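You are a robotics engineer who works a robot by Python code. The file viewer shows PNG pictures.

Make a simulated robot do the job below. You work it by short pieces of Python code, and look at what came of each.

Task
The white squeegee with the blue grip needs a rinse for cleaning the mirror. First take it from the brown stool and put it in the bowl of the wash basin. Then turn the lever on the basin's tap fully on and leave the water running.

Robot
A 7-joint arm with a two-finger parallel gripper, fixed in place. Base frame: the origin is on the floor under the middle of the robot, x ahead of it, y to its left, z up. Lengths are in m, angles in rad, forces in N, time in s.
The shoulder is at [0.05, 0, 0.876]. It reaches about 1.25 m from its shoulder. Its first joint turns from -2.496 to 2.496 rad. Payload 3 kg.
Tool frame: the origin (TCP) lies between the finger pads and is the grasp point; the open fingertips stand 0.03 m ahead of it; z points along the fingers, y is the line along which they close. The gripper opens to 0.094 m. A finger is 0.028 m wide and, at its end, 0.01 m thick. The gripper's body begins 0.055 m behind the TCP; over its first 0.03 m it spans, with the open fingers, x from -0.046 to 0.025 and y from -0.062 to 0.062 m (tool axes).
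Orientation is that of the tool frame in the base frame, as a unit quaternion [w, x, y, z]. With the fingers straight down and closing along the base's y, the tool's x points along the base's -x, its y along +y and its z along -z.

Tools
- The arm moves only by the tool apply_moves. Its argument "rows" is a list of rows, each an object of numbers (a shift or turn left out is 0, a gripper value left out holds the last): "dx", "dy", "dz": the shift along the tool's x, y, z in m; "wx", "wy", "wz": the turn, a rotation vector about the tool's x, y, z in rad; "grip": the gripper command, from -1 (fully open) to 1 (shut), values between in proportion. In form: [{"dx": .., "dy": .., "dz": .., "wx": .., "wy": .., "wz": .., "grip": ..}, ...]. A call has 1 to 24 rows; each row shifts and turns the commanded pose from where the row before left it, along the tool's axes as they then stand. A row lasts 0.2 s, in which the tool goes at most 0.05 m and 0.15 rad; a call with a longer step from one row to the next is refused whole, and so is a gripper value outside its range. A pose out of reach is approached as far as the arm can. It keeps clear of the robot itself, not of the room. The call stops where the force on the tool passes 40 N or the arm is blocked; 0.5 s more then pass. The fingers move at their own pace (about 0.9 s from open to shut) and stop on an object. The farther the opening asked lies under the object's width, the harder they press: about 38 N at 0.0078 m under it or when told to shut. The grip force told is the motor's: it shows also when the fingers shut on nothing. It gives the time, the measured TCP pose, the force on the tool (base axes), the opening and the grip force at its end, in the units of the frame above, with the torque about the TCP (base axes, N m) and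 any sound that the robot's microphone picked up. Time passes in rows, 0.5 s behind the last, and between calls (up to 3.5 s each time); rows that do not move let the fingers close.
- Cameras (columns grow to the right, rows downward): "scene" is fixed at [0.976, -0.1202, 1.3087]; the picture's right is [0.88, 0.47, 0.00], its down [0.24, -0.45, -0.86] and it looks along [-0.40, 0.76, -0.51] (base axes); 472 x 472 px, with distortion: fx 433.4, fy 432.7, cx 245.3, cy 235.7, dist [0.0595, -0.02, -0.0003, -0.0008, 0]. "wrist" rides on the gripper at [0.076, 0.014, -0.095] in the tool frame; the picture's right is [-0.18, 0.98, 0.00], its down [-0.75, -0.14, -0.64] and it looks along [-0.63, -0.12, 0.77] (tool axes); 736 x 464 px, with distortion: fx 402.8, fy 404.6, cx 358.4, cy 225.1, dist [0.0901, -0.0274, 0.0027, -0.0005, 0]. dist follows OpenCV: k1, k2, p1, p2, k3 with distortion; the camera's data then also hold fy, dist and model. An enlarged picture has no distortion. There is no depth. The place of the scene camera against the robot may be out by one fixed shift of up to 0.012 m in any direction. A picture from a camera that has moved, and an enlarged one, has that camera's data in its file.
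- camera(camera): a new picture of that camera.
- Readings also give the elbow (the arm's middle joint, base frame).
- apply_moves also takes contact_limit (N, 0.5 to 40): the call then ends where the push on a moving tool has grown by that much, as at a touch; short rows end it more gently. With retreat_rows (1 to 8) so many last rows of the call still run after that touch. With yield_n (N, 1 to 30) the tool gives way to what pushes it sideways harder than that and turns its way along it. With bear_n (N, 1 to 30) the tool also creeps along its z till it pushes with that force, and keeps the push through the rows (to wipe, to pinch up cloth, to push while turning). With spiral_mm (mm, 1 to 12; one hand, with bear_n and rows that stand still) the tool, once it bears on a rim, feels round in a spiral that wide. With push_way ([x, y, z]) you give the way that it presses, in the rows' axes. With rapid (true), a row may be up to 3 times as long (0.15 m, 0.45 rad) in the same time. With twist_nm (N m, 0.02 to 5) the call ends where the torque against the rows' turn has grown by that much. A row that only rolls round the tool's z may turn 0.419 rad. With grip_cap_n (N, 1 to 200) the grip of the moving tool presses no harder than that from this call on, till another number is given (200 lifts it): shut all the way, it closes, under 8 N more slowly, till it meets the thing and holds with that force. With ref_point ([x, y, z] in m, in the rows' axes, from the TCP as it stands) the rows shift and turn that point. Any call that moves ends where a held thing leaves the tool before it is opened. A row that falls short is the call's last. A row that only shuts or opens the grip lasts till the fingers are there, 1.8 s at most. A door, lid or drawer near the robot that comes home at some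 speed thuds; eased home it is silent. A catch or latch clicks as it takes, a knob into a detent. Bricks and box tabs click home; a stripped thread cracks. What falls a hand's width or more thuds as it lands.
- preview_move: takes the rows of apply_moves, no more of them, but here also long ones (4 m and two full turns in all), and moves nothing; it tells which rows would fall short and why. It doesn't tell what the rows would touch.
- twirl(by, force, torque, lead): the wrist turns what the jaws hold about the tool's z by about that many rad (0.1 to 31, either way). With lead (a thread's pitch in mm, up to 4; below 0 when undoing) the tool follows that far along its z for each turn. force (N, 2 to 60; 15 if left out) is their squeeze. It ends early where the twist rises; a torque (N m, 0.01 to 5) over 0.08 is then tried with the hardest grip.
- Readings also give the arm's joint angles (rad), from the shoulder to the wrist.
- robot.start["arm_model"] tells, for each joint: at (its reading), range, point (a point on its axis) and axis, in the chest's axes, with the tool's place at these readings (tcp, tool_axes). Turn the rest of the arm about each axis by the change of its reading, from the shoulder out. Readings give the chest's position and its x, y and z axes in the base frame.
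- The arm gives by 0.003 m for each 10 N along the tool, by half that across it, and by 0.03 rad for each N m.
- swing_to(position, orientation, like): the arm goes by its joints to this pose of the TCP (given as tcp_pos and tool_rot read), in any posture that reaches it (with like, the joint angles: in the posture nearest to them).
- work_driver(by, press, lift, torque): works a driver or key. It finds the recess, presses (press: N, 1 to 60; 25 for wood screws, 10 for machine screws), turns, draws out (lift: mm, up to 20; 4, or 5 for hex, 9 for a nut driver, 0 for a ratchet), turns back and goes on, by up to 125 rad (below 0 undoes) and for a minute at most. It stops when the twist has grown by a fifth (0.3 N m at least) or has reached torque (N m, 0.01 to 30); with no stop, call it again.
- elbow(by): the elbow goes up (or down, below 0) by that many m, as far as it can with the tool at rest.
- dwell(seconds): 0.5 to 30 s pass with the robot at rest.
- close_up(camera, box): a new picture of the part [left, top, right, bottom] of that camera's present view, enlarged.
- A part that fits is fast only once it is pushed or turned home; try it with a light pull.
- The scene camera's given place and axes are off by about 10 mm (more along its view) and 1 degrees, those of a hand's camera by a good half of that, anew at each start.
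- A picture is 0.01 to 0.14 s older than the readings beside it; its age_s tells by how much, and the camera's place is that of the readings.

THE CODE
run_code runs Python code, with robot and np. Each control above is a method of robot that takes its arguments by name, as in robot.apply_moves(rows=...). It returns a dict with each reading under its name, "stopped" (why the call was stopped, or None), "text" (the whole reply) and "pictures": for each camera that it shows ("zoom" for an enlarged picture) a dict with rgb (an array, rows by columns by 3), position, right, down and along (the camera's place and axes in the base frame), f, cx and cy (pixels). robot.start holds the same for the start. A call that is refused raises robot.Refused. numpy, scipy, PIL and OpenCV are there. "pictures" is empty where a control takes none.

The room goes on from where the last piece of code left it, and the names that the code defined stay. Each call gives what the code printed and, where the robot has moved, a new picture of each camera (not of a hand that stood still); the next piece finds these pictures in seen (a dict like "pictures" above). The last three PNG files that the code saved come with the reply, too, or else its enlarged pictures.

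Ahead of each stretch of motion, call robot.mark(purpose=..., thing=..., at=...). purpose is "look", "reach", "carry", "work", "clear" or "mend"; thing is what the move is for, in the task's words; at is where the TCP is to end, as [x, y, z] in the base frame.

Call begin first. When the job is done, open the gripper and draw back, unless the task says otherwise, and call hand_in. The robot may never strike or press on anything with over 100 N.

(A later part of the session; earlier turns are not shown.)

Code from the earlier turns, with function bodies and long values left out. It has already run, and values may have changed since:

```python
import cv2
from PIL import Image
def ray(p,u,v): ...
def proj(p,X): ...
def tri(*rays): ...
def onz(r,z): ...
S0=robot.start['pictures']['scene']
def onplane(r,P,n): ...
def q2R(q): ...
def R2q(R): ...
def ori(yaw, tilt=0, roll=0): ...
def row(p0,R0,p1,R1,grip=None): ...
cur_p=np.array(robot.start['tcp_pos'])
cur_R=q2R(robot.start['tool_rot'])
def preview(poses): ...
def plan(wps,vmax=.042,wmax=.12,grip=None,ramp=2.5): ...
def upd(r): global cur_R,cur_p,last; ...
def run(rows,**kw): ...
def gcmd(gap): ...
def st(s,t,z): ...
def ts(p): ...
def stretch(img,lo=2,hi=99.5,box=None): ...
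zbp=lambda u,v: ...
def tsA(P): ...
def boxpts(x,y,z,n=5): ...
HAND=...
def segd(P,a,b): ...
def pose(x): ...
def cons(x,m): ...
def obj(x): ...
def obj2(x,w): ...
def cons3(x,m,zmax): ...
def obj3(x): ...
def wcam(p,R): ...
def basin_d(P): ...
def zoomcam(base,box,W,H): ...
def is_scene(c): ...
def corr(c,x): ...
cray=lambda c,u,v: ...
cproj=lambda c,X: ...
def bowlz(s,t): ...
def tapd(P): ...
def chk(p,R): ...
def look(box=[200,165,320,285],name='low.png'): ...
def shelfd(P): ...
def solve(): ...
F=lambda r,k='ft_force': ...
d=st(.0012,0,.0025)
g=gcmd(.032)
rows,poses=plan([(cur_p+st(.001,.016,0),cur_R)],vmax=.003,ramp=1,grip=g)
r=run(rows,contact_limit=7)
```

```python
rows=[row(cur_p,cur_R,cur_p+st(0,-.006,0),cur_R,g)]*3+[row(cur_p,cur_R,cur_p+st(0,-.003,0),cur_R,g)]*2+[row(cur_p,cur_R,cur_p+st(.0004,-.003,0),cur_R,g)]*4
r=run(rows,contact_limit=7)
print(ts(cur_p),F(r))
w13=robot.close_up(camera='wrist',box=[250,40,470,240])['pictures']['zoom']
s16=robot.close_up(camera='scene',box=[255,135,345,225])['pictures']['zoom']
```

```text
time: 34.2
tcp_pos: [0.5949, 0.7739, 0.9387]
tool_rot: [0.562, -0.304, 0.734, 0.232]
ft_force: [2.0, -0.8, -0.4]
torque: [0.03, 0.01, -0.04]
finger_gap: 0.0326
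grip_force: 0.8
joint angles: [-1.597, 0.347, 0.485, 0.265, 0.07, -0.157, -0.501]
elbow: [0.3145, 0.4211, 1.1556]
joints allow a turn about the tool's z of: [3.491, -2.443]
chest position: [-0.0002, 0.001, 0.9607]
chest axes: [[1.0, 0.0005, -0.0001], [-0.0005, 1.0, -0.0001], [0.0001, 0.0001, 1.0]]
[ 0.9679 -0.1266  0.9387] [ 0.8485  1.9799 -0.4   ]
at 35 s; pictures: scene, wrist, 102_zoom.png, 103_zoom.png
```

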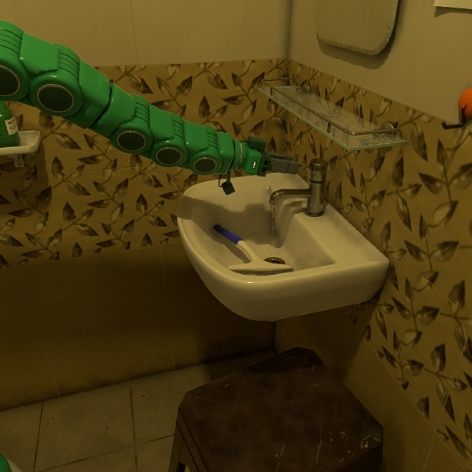

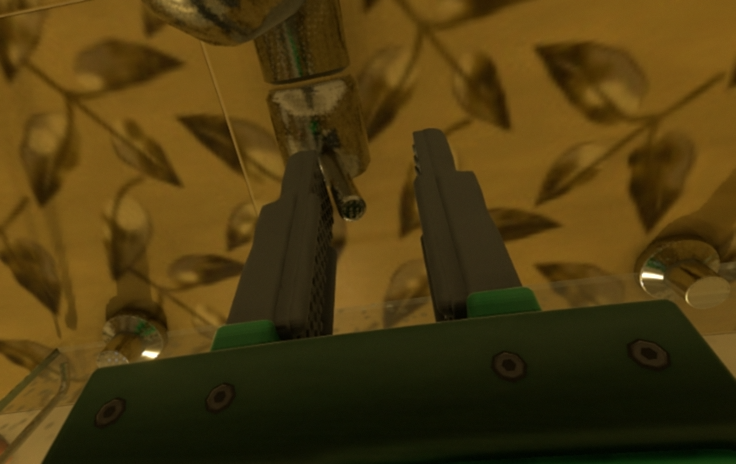

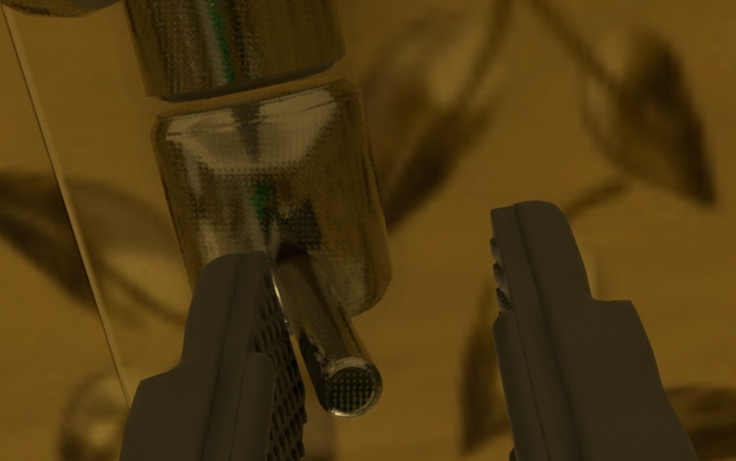

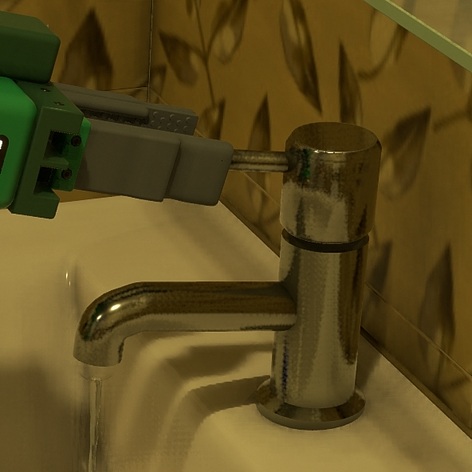

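```python
A0=np.array([1.050,-.1045])
push=np.array([0,-.0163,.029])
def arcpose(th,r=.057,z=.9405):
    a=np.radians(th);u=np.array([-np.cos(a),-np.sin(a)]);n=np.array([np.sin(a),-np.cos(a)])
    q=A0+r*u-.0045*n
    R=ori(45-.45*(th-11),75)
    p=st(q[0],q[1],0)-R@push;p[2]=z
    return p,R
ths=np.arange(17,102,6.)
poses=[arcpose(t_,r=min(.057,.053+.0015*(i+1))) for i,t_ in enumerate(ths)]
rows=[];p,R=cur_p,cur_R
for t_,(p1,R1_) in zip(ths,poses):
    rows.append(row(p,R,p1,R1_,g));p,R=p1,R1_
    H=tsA(HAND@R.T+p)
    print(t_,ts(p),'shelf',round(shelfd(HAND@R.T+p).min(),3),'wall',round(1.105-H[:,0].max(),3),'cap',round((segd(H,(1.05,-.1045,.8),(1.05,-.1045,.94))-.022).min(),3),'low',round(H[:,2].min(),3))
print(robot.preview_move(rows=rows)['text'])
```

```text
17.0 [ 0.9694 -0.1337  0.9405] shelf 0.063 wall 0.102 cap 0.029 low 0.867
23.0 [ 0.9703 -0.1411  0.9405] shelf 0.062 wall 0.1 cap 0.029 low 0.867
29.0 [ 0.9725 -0.1483  0.9405] shelf 0.059 wall 0.096 cap 0.029 low 0.867
35.0 [ 0.9763 -0.1548  0.9405] shelf 0.055 wall 0.091 cap 0.028 low 0.867
41.0 [ 0.9806 -0.1609  0.9405] shelf 0.051 wall 0.086 cap 0.027 low 0.867
47.0 [ 0.9855 -0.1666  0.9405] shelf 0.047 wall 0.08 cap 0.026 low 0.867
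53.0 [ 0.9909 -0.1718  0.9405] shelf 0.044 wall 0.073 cap 0.025 low 0.867
59.0 [ 0.9967 -0.1765  0.9405] shelf 0.041 wall 0.067 cap 0.025 low 0.867
65.0 [ 1.003  -0.1806  0.9405] shelf 0.039 wall 0.059 cap 0.024 low 0.867
71.0 [ 1.0096 -0.1842  0.9405] shelf 0.036 wall 0.052 cap 0.023 low 0.867
77.0 [ 1.0165 -0.1871  0.9405] shelf 0.033 wall 0.044 cap 0.022 low 0.867
83.0 [ 1.0237 -0.1893  0.9405] shelf 0.03 wall 0.037 cap 0.022 low 0.867
89.0 [ 1.031  -0.1909  0.9405] shelf 0.027 wall 0.029 cap 0.021 low 0.867
95.0 [ 1.0383 -0.1917  0.9405] shelf 0.026 wall 0.021 cap 0.02 low 0.867
101.0 [ 1.0457 -0.1919  0.9405] shelf 0.026 wall 0.014 cap 0.02 low 0.867
would fall short: row 13, 14, 15 (row 13: the arm can't take that pose from this posture; short by 0.003 m and 0.017 rad; no clear posture reaches the last pose from here; it does with the tool turned by [0.07, 0.0, 0.244] rad about the base axes)
at 39 s; pictures: scene, wrist
```

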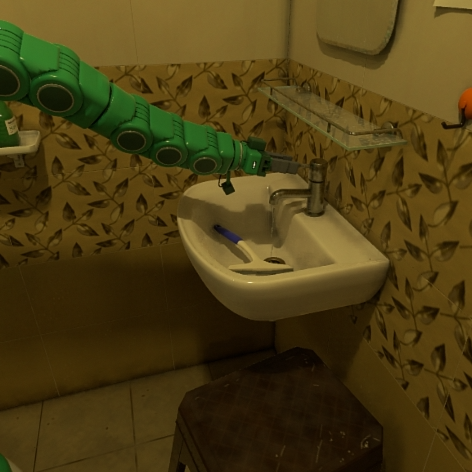

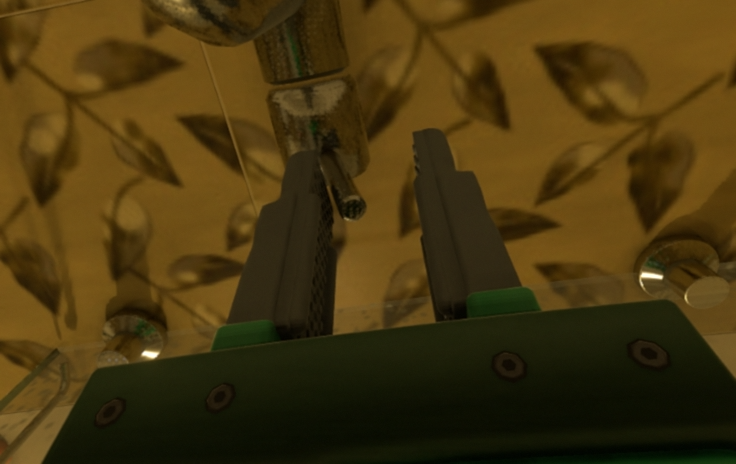

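```python
def arcpose(th,r=.057,z=.9405,k=.3):
    a=np.radians(th);u=np.array([-np.cos(a),-np.sin(a)]);n=np.array([np.sin(a),-np.cos(a)])
    q=A0+r*u-.0045*n
    R=ori(45-k*(th-11),75)
    p=st(q[0],q[1],0)-R@push;p[2]=z
    return p,R
poses=[arcpose(t_,r=min(.057,.053+.0015*(i+1))) for i,t_ in enumerate(ths)]
rows=[];p,R=cur_p,cur_R
for t_,(p1,R1_) in zip(ths,poses):
    rows.append(row(p,R,p1,R1_,g));p,R=p1,R1_
H=tsA(HAND@R.T+p);print('end shelf',round(shelfd(HAND@R.T+p).min(),3),'wall',round(1.105-H[:,0].max(),3))
pv=robot.preview_move(rows=rows)['text'];print(pv)
def theta():
    q=ts(cur_p+cur_R@push)[:2]-A0;rr=np.linalg.norm(q)
    return np.degrees(np.arctan2(-q[1],-q[0])+np.arcsin(.0045/rr)),rr
if 'every row' in pv:
    robot.mark(purpose='work',thing="lever on the basin's tap",at=[float(x) for x in arcpose(90)[0]])
    r=run(rows,contact_limit=7)
    print(ts(cur_p),F(r),theta())
    w14=robot.close_up(camera='wrist',box=[200,40,500,240])['pictures']['zoom']
    s17=robot.close_up(camera='scene',box=[250,130,350,230])['pictures']['zoom']
```

```text
end shelf 0.027 wall 0.023
every row is in reach
time: 46.8
tcp_pos: [0.5918, 0.8576, 0.9394]
tool_rot: [0.599, -0.147, 0.779, 0.113]
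ft_force: [-1.5, -1.9, -0.9]
torque: [0.02, 0.01, -0.05]
finger_gap: 0.0326
grip_force: 0.4
joint angles: [-1.379, 0.476, 0.122, 0.12, 1.552, -0.25, -1.346]
elbow: [0.2469, 0.5497, 1.0889]
joints allow a turn about the tool's z of: [1.571, -1.571]
chest position: [-0.0003, 0.001, 0.9607]
chest axes: [[1.0, 0.0005, 0.0], [-0.0005, 1.0, -0.0001], [0.0, 0.0001, 1.0]]
stopped in row 14: the force on the tool changed by as much as was asked; the commanded pose now lies on the row's line, as far along as the tool got
[ 1.0249 -0.1879  0.9394] [-2.4042  0.2828 -0.9   ] (np.float64(88.52537263761891), np.float64(0.05759231223429293))
at 47 s; pictures: scene, wrist, 109_zoom.png, 110_zoom.png
```

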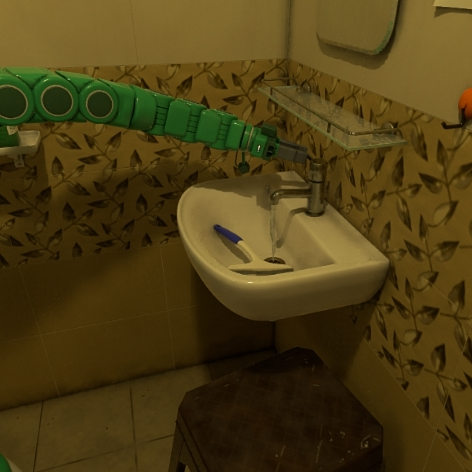

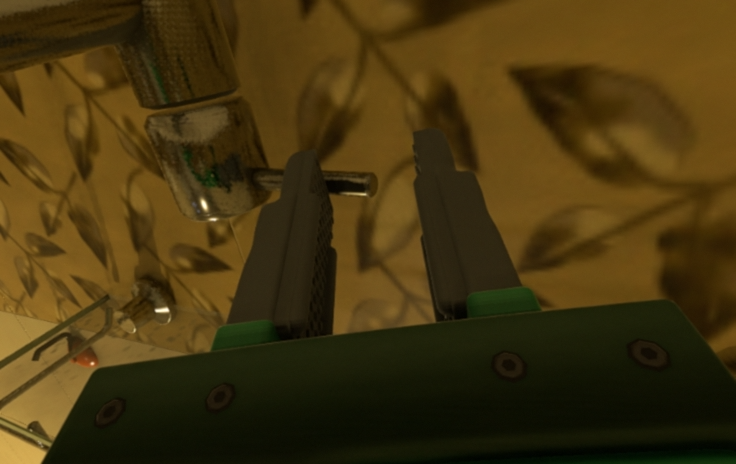

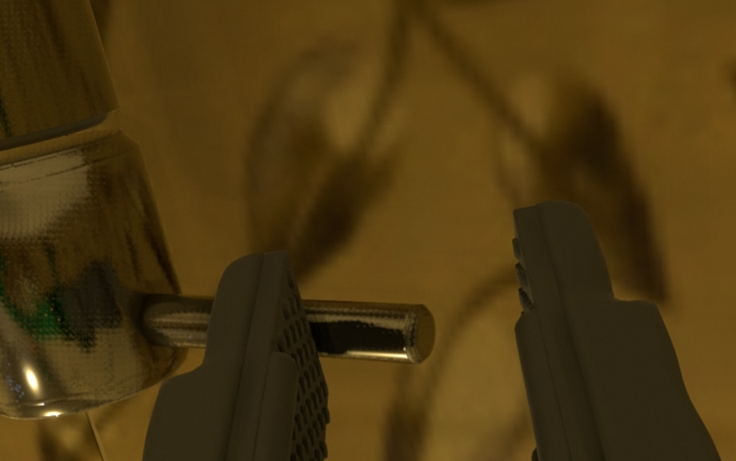

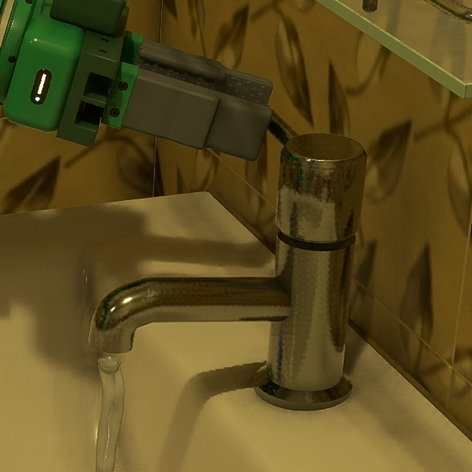

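```python
ax=np.array([1.0497,-.1045])
def ang(X):
    q=ts(X)[:2]-ax;return np.degrees(np.arctan2(-q[1],-q[0])),np.linalg.norm(q)
o,d=cray(w14,423,334)
# tip: on the sphere about the lever's root axis point, and on its height
X=onz((o,d),.9369);print('tip by height',ts(X),ang(X))
for th in (80,85,90,95):
    a_=np.radians(th);T_=st(ax[0]-.0748*np.cos(a_),ax[1]-.0748*np.sin(a_),.9369);Rr=st(ax[0]-.0225*np.cos(a_),ax[1]-.0225*np.sin(a_),.9336)
    print(th,'wrist tip',cproj(w14,T_),'root',cproj(w14,Rr),'scene tip',cproj(s17,T_),'root',cproj(s17,Rr))
s18=robot.close_up(camera='scene',box=[285,140,335,190])['pictures']['zoom']
im=cv2.resize(np.clip(s18['rgb']*1.6,0,255).astype(np.uint8),None,fx=2,fy=2,interpolation=cv2.INTER_CUBIC)
for th,col in ((80,(255,0,0)),(90,(0,255,255)),(100,(0,0,255))):
    a_=np.radians(th)
    for rr in (.03,.045,.06):
        u,v=cproj(s18,st(ax[0]-rr*np.cos(a_),ax[1]-rr*np.sin(a_),.9322+rr*.063));cv2.circle(im,(int(2*u),int(2*v)),3,col,-1)
Image.fromarray(im).save('lev.png')
```

```text
tip by height [ 1.0485 -0.1776  0.9369] (np.float64(89.04269313460476), np.float64(0.0731354965766351))
80 wrist tip [393.4586 363.8993] root [154.7876 324.0699] scene tip [242.4255 115.1652] root [298.0825 153.2951]
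85 wrist tip [416.9665 346.9912] root [162.7253 320.1187] scene tip [253.097  113.4363] root [301.3788 152.7299]
90 wrist tip [435.7971 331.0691] root [169.8497 316.2176] scene tip [264.2378 112.0606] root [304.837  152.2789]
95 wrist tip [450.165  316.2416] root [176.1178 312.4006] scene tip [275.7752 111.0448] root [308.4319 151.9451]
at 51 s; pictures: lev.png
```

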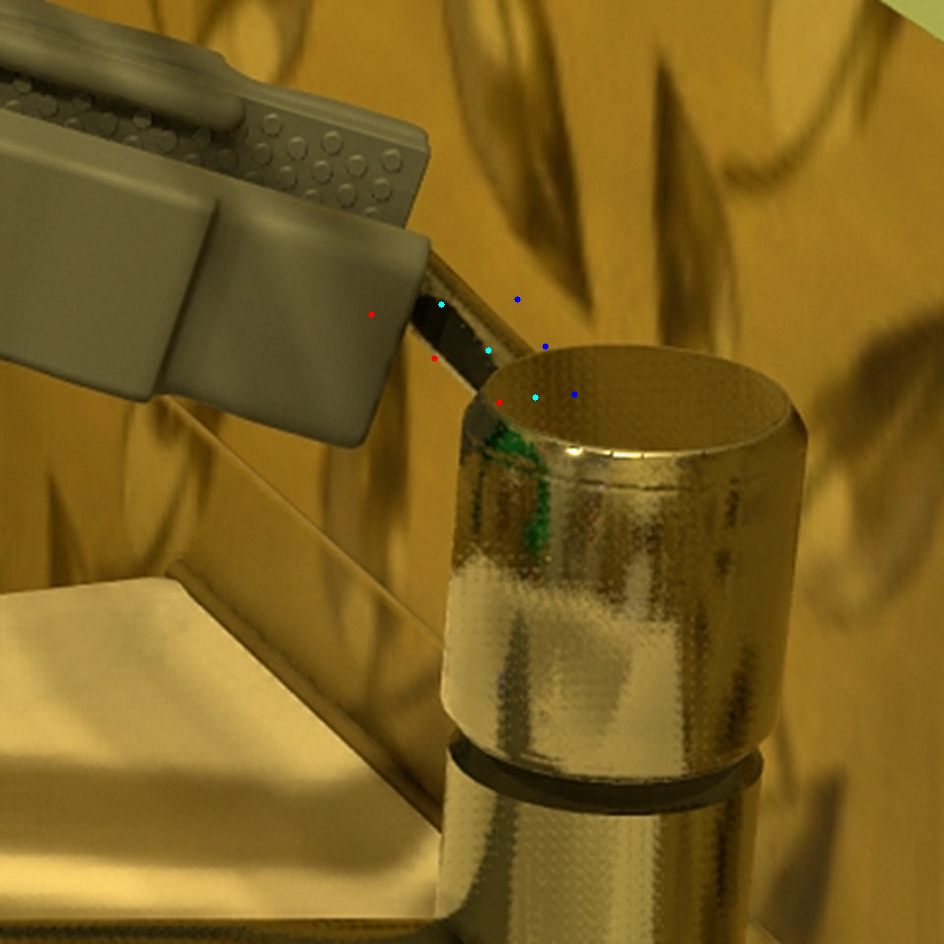

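```python
end=st(.84,-.215,1.0)
rows,poses=plan([(cur_p+st(-.06,-.014,.012),cur_R),(end,ori(30,72))],vmax=.035,grip=lambda f:g if f<.25 else -1)
for p,R in poses: print(ts(p),round(shelfd(HAND@R.T+p).min(),3))
pv=robot.preview_move(rows=rows)['text'];print(pv)
if 'every row' in pv:
    robot.mark(purpose='clear',thing="lever on the basin's tap",at=[float(x) for x in end])
    r=run(rows)
    s19=look([175,140,355,320],'end.png')
```

```text
[ 1.0131 -0.1909  0.9414] 0.035
[ 0.9894 -0.1967  0.9458] 0.038
[ 0.96   -0.2029  0.9527] 0.054
[ 0.9308 -0.2074  0.9618] 0.072
[ 0.9021 -0.2106  0.9727] 0.075
[ 0.8737 -0.2129  0.9848] 0.085
[ 0.8512 -0.2143  0.9949] 0.099
[ 0.84  -0.215  1.   ] 0.108
every row is in reach
time: 56.9
tcp_pos: [0.4428, 0.7449, 1.0007]
tool_rot: [0.569, -0.209, 0.78, 0.157]
ft_force: [-0.2, -0.1, 1.1]
torque: [0.01, 0.03, -0.03]
finger_gap: 0.0933
grip_force: 0.0
joint angles: [-1.424, 0.265, 0.131, 0.407, 0.993, -0.304, -0.717]
elbow: [0.1894, 0.4461, 1.269]
joints allow a turn about the tool's z of: [1.396, -2.269]
chest position: [-0.0003, 0.001, 0.9607]
chest axes: [[1.0, 0.0005, 0.0], [-0.0005, 1.0, -0.0001], [0.0, 0.0001, 1.0]]
at 57 s; pictures: scene, wrist, end.png
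```

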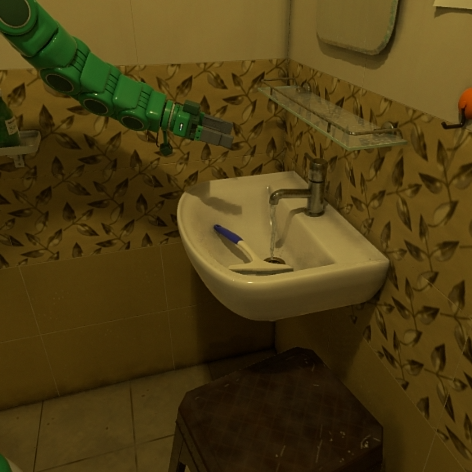

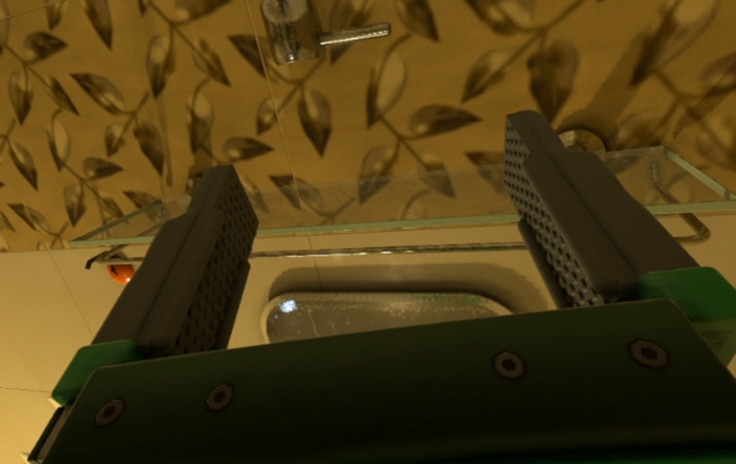

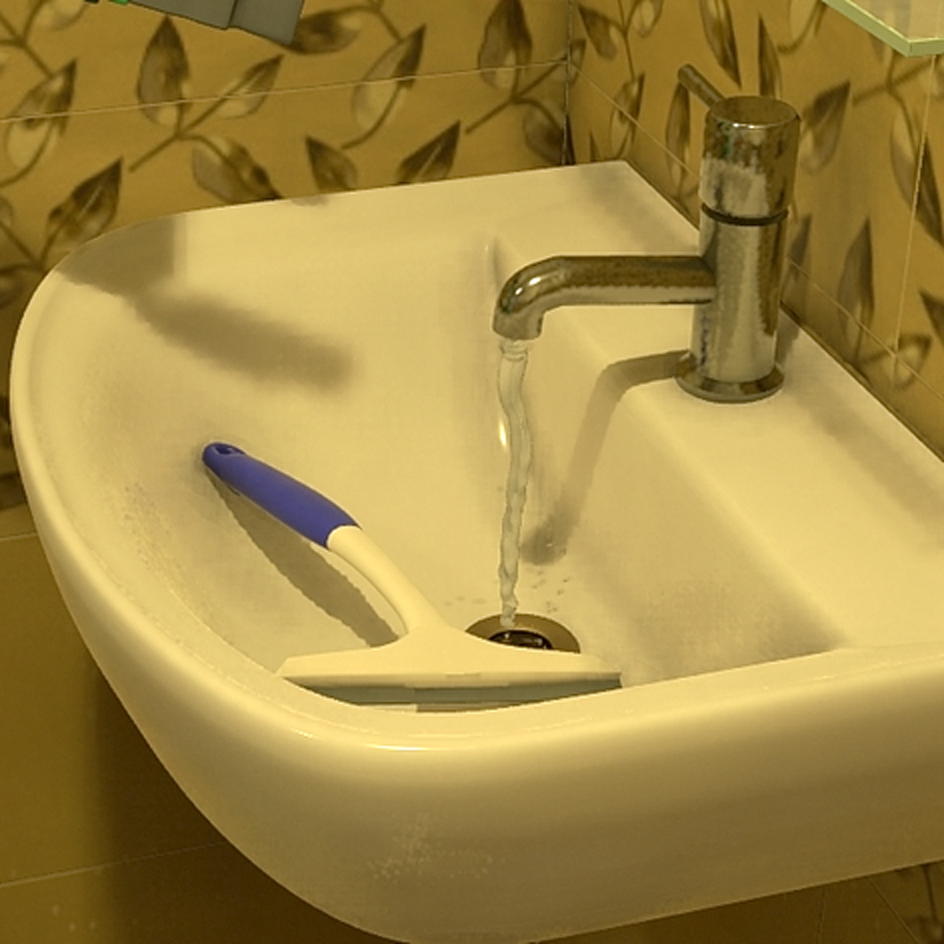

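```python
Wn=seen['wrist'];Sn=seen['scene']
X,e=tri(cray(Wn,389,29),cray(s19,343,36));print('lever tip',ts(X),ang(X),e)
A_=np.clip(S0['rgb']*1.5,0,255).astype(np.uint8);B_=np.clip(Sn['rgb']*1.5,0,255).astype(np.uint8)
Image.fromarray(np.hstack([A_,B_])).resize((1416,708),Image.BICUBIC).save('cmp.png')
```

```text
lever tip [ 1.0482 -0.177   0.938 ] (np.float64(88.84774088037524), np.float64(0.07252156335579095)) [8.912858148750201e-05, 8.912858148753304e-05]
at 57 s; pictures: cmp.png
```

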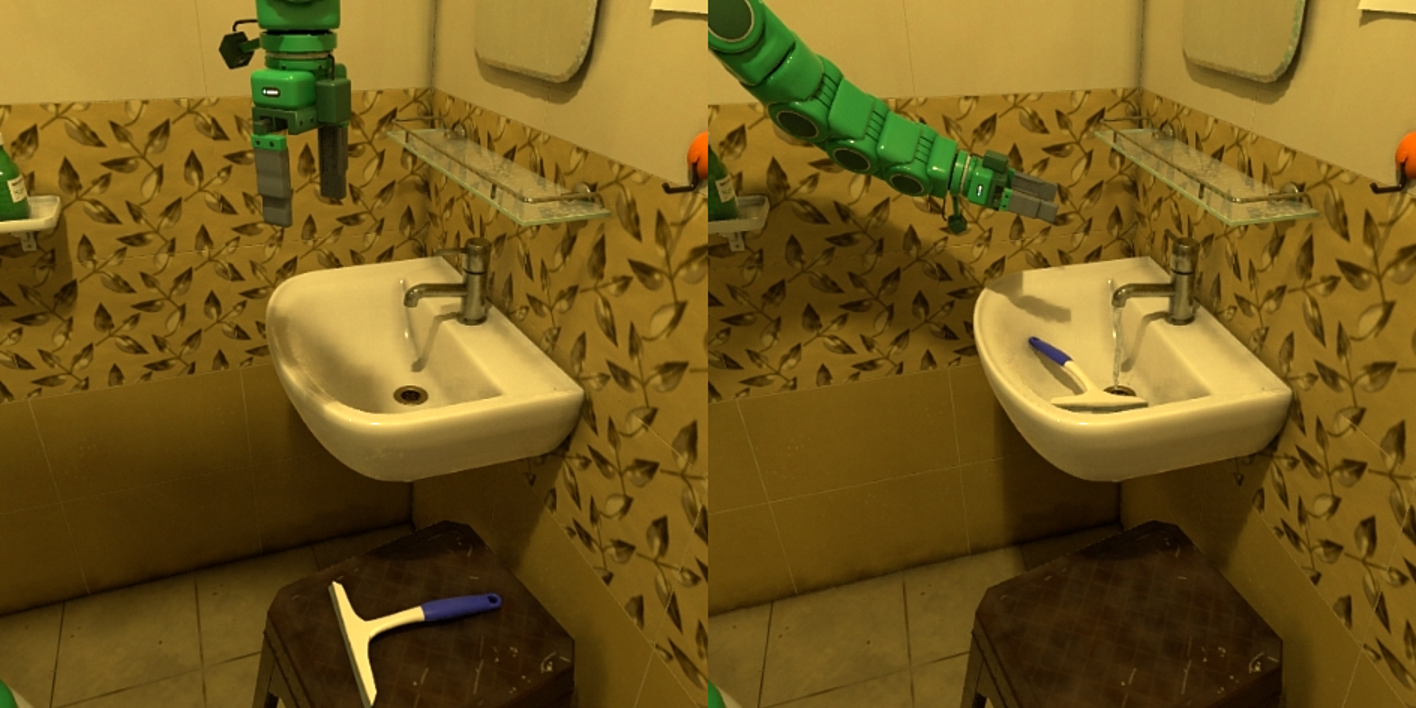

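Request:
hand_in()

```text
Handed in.
```

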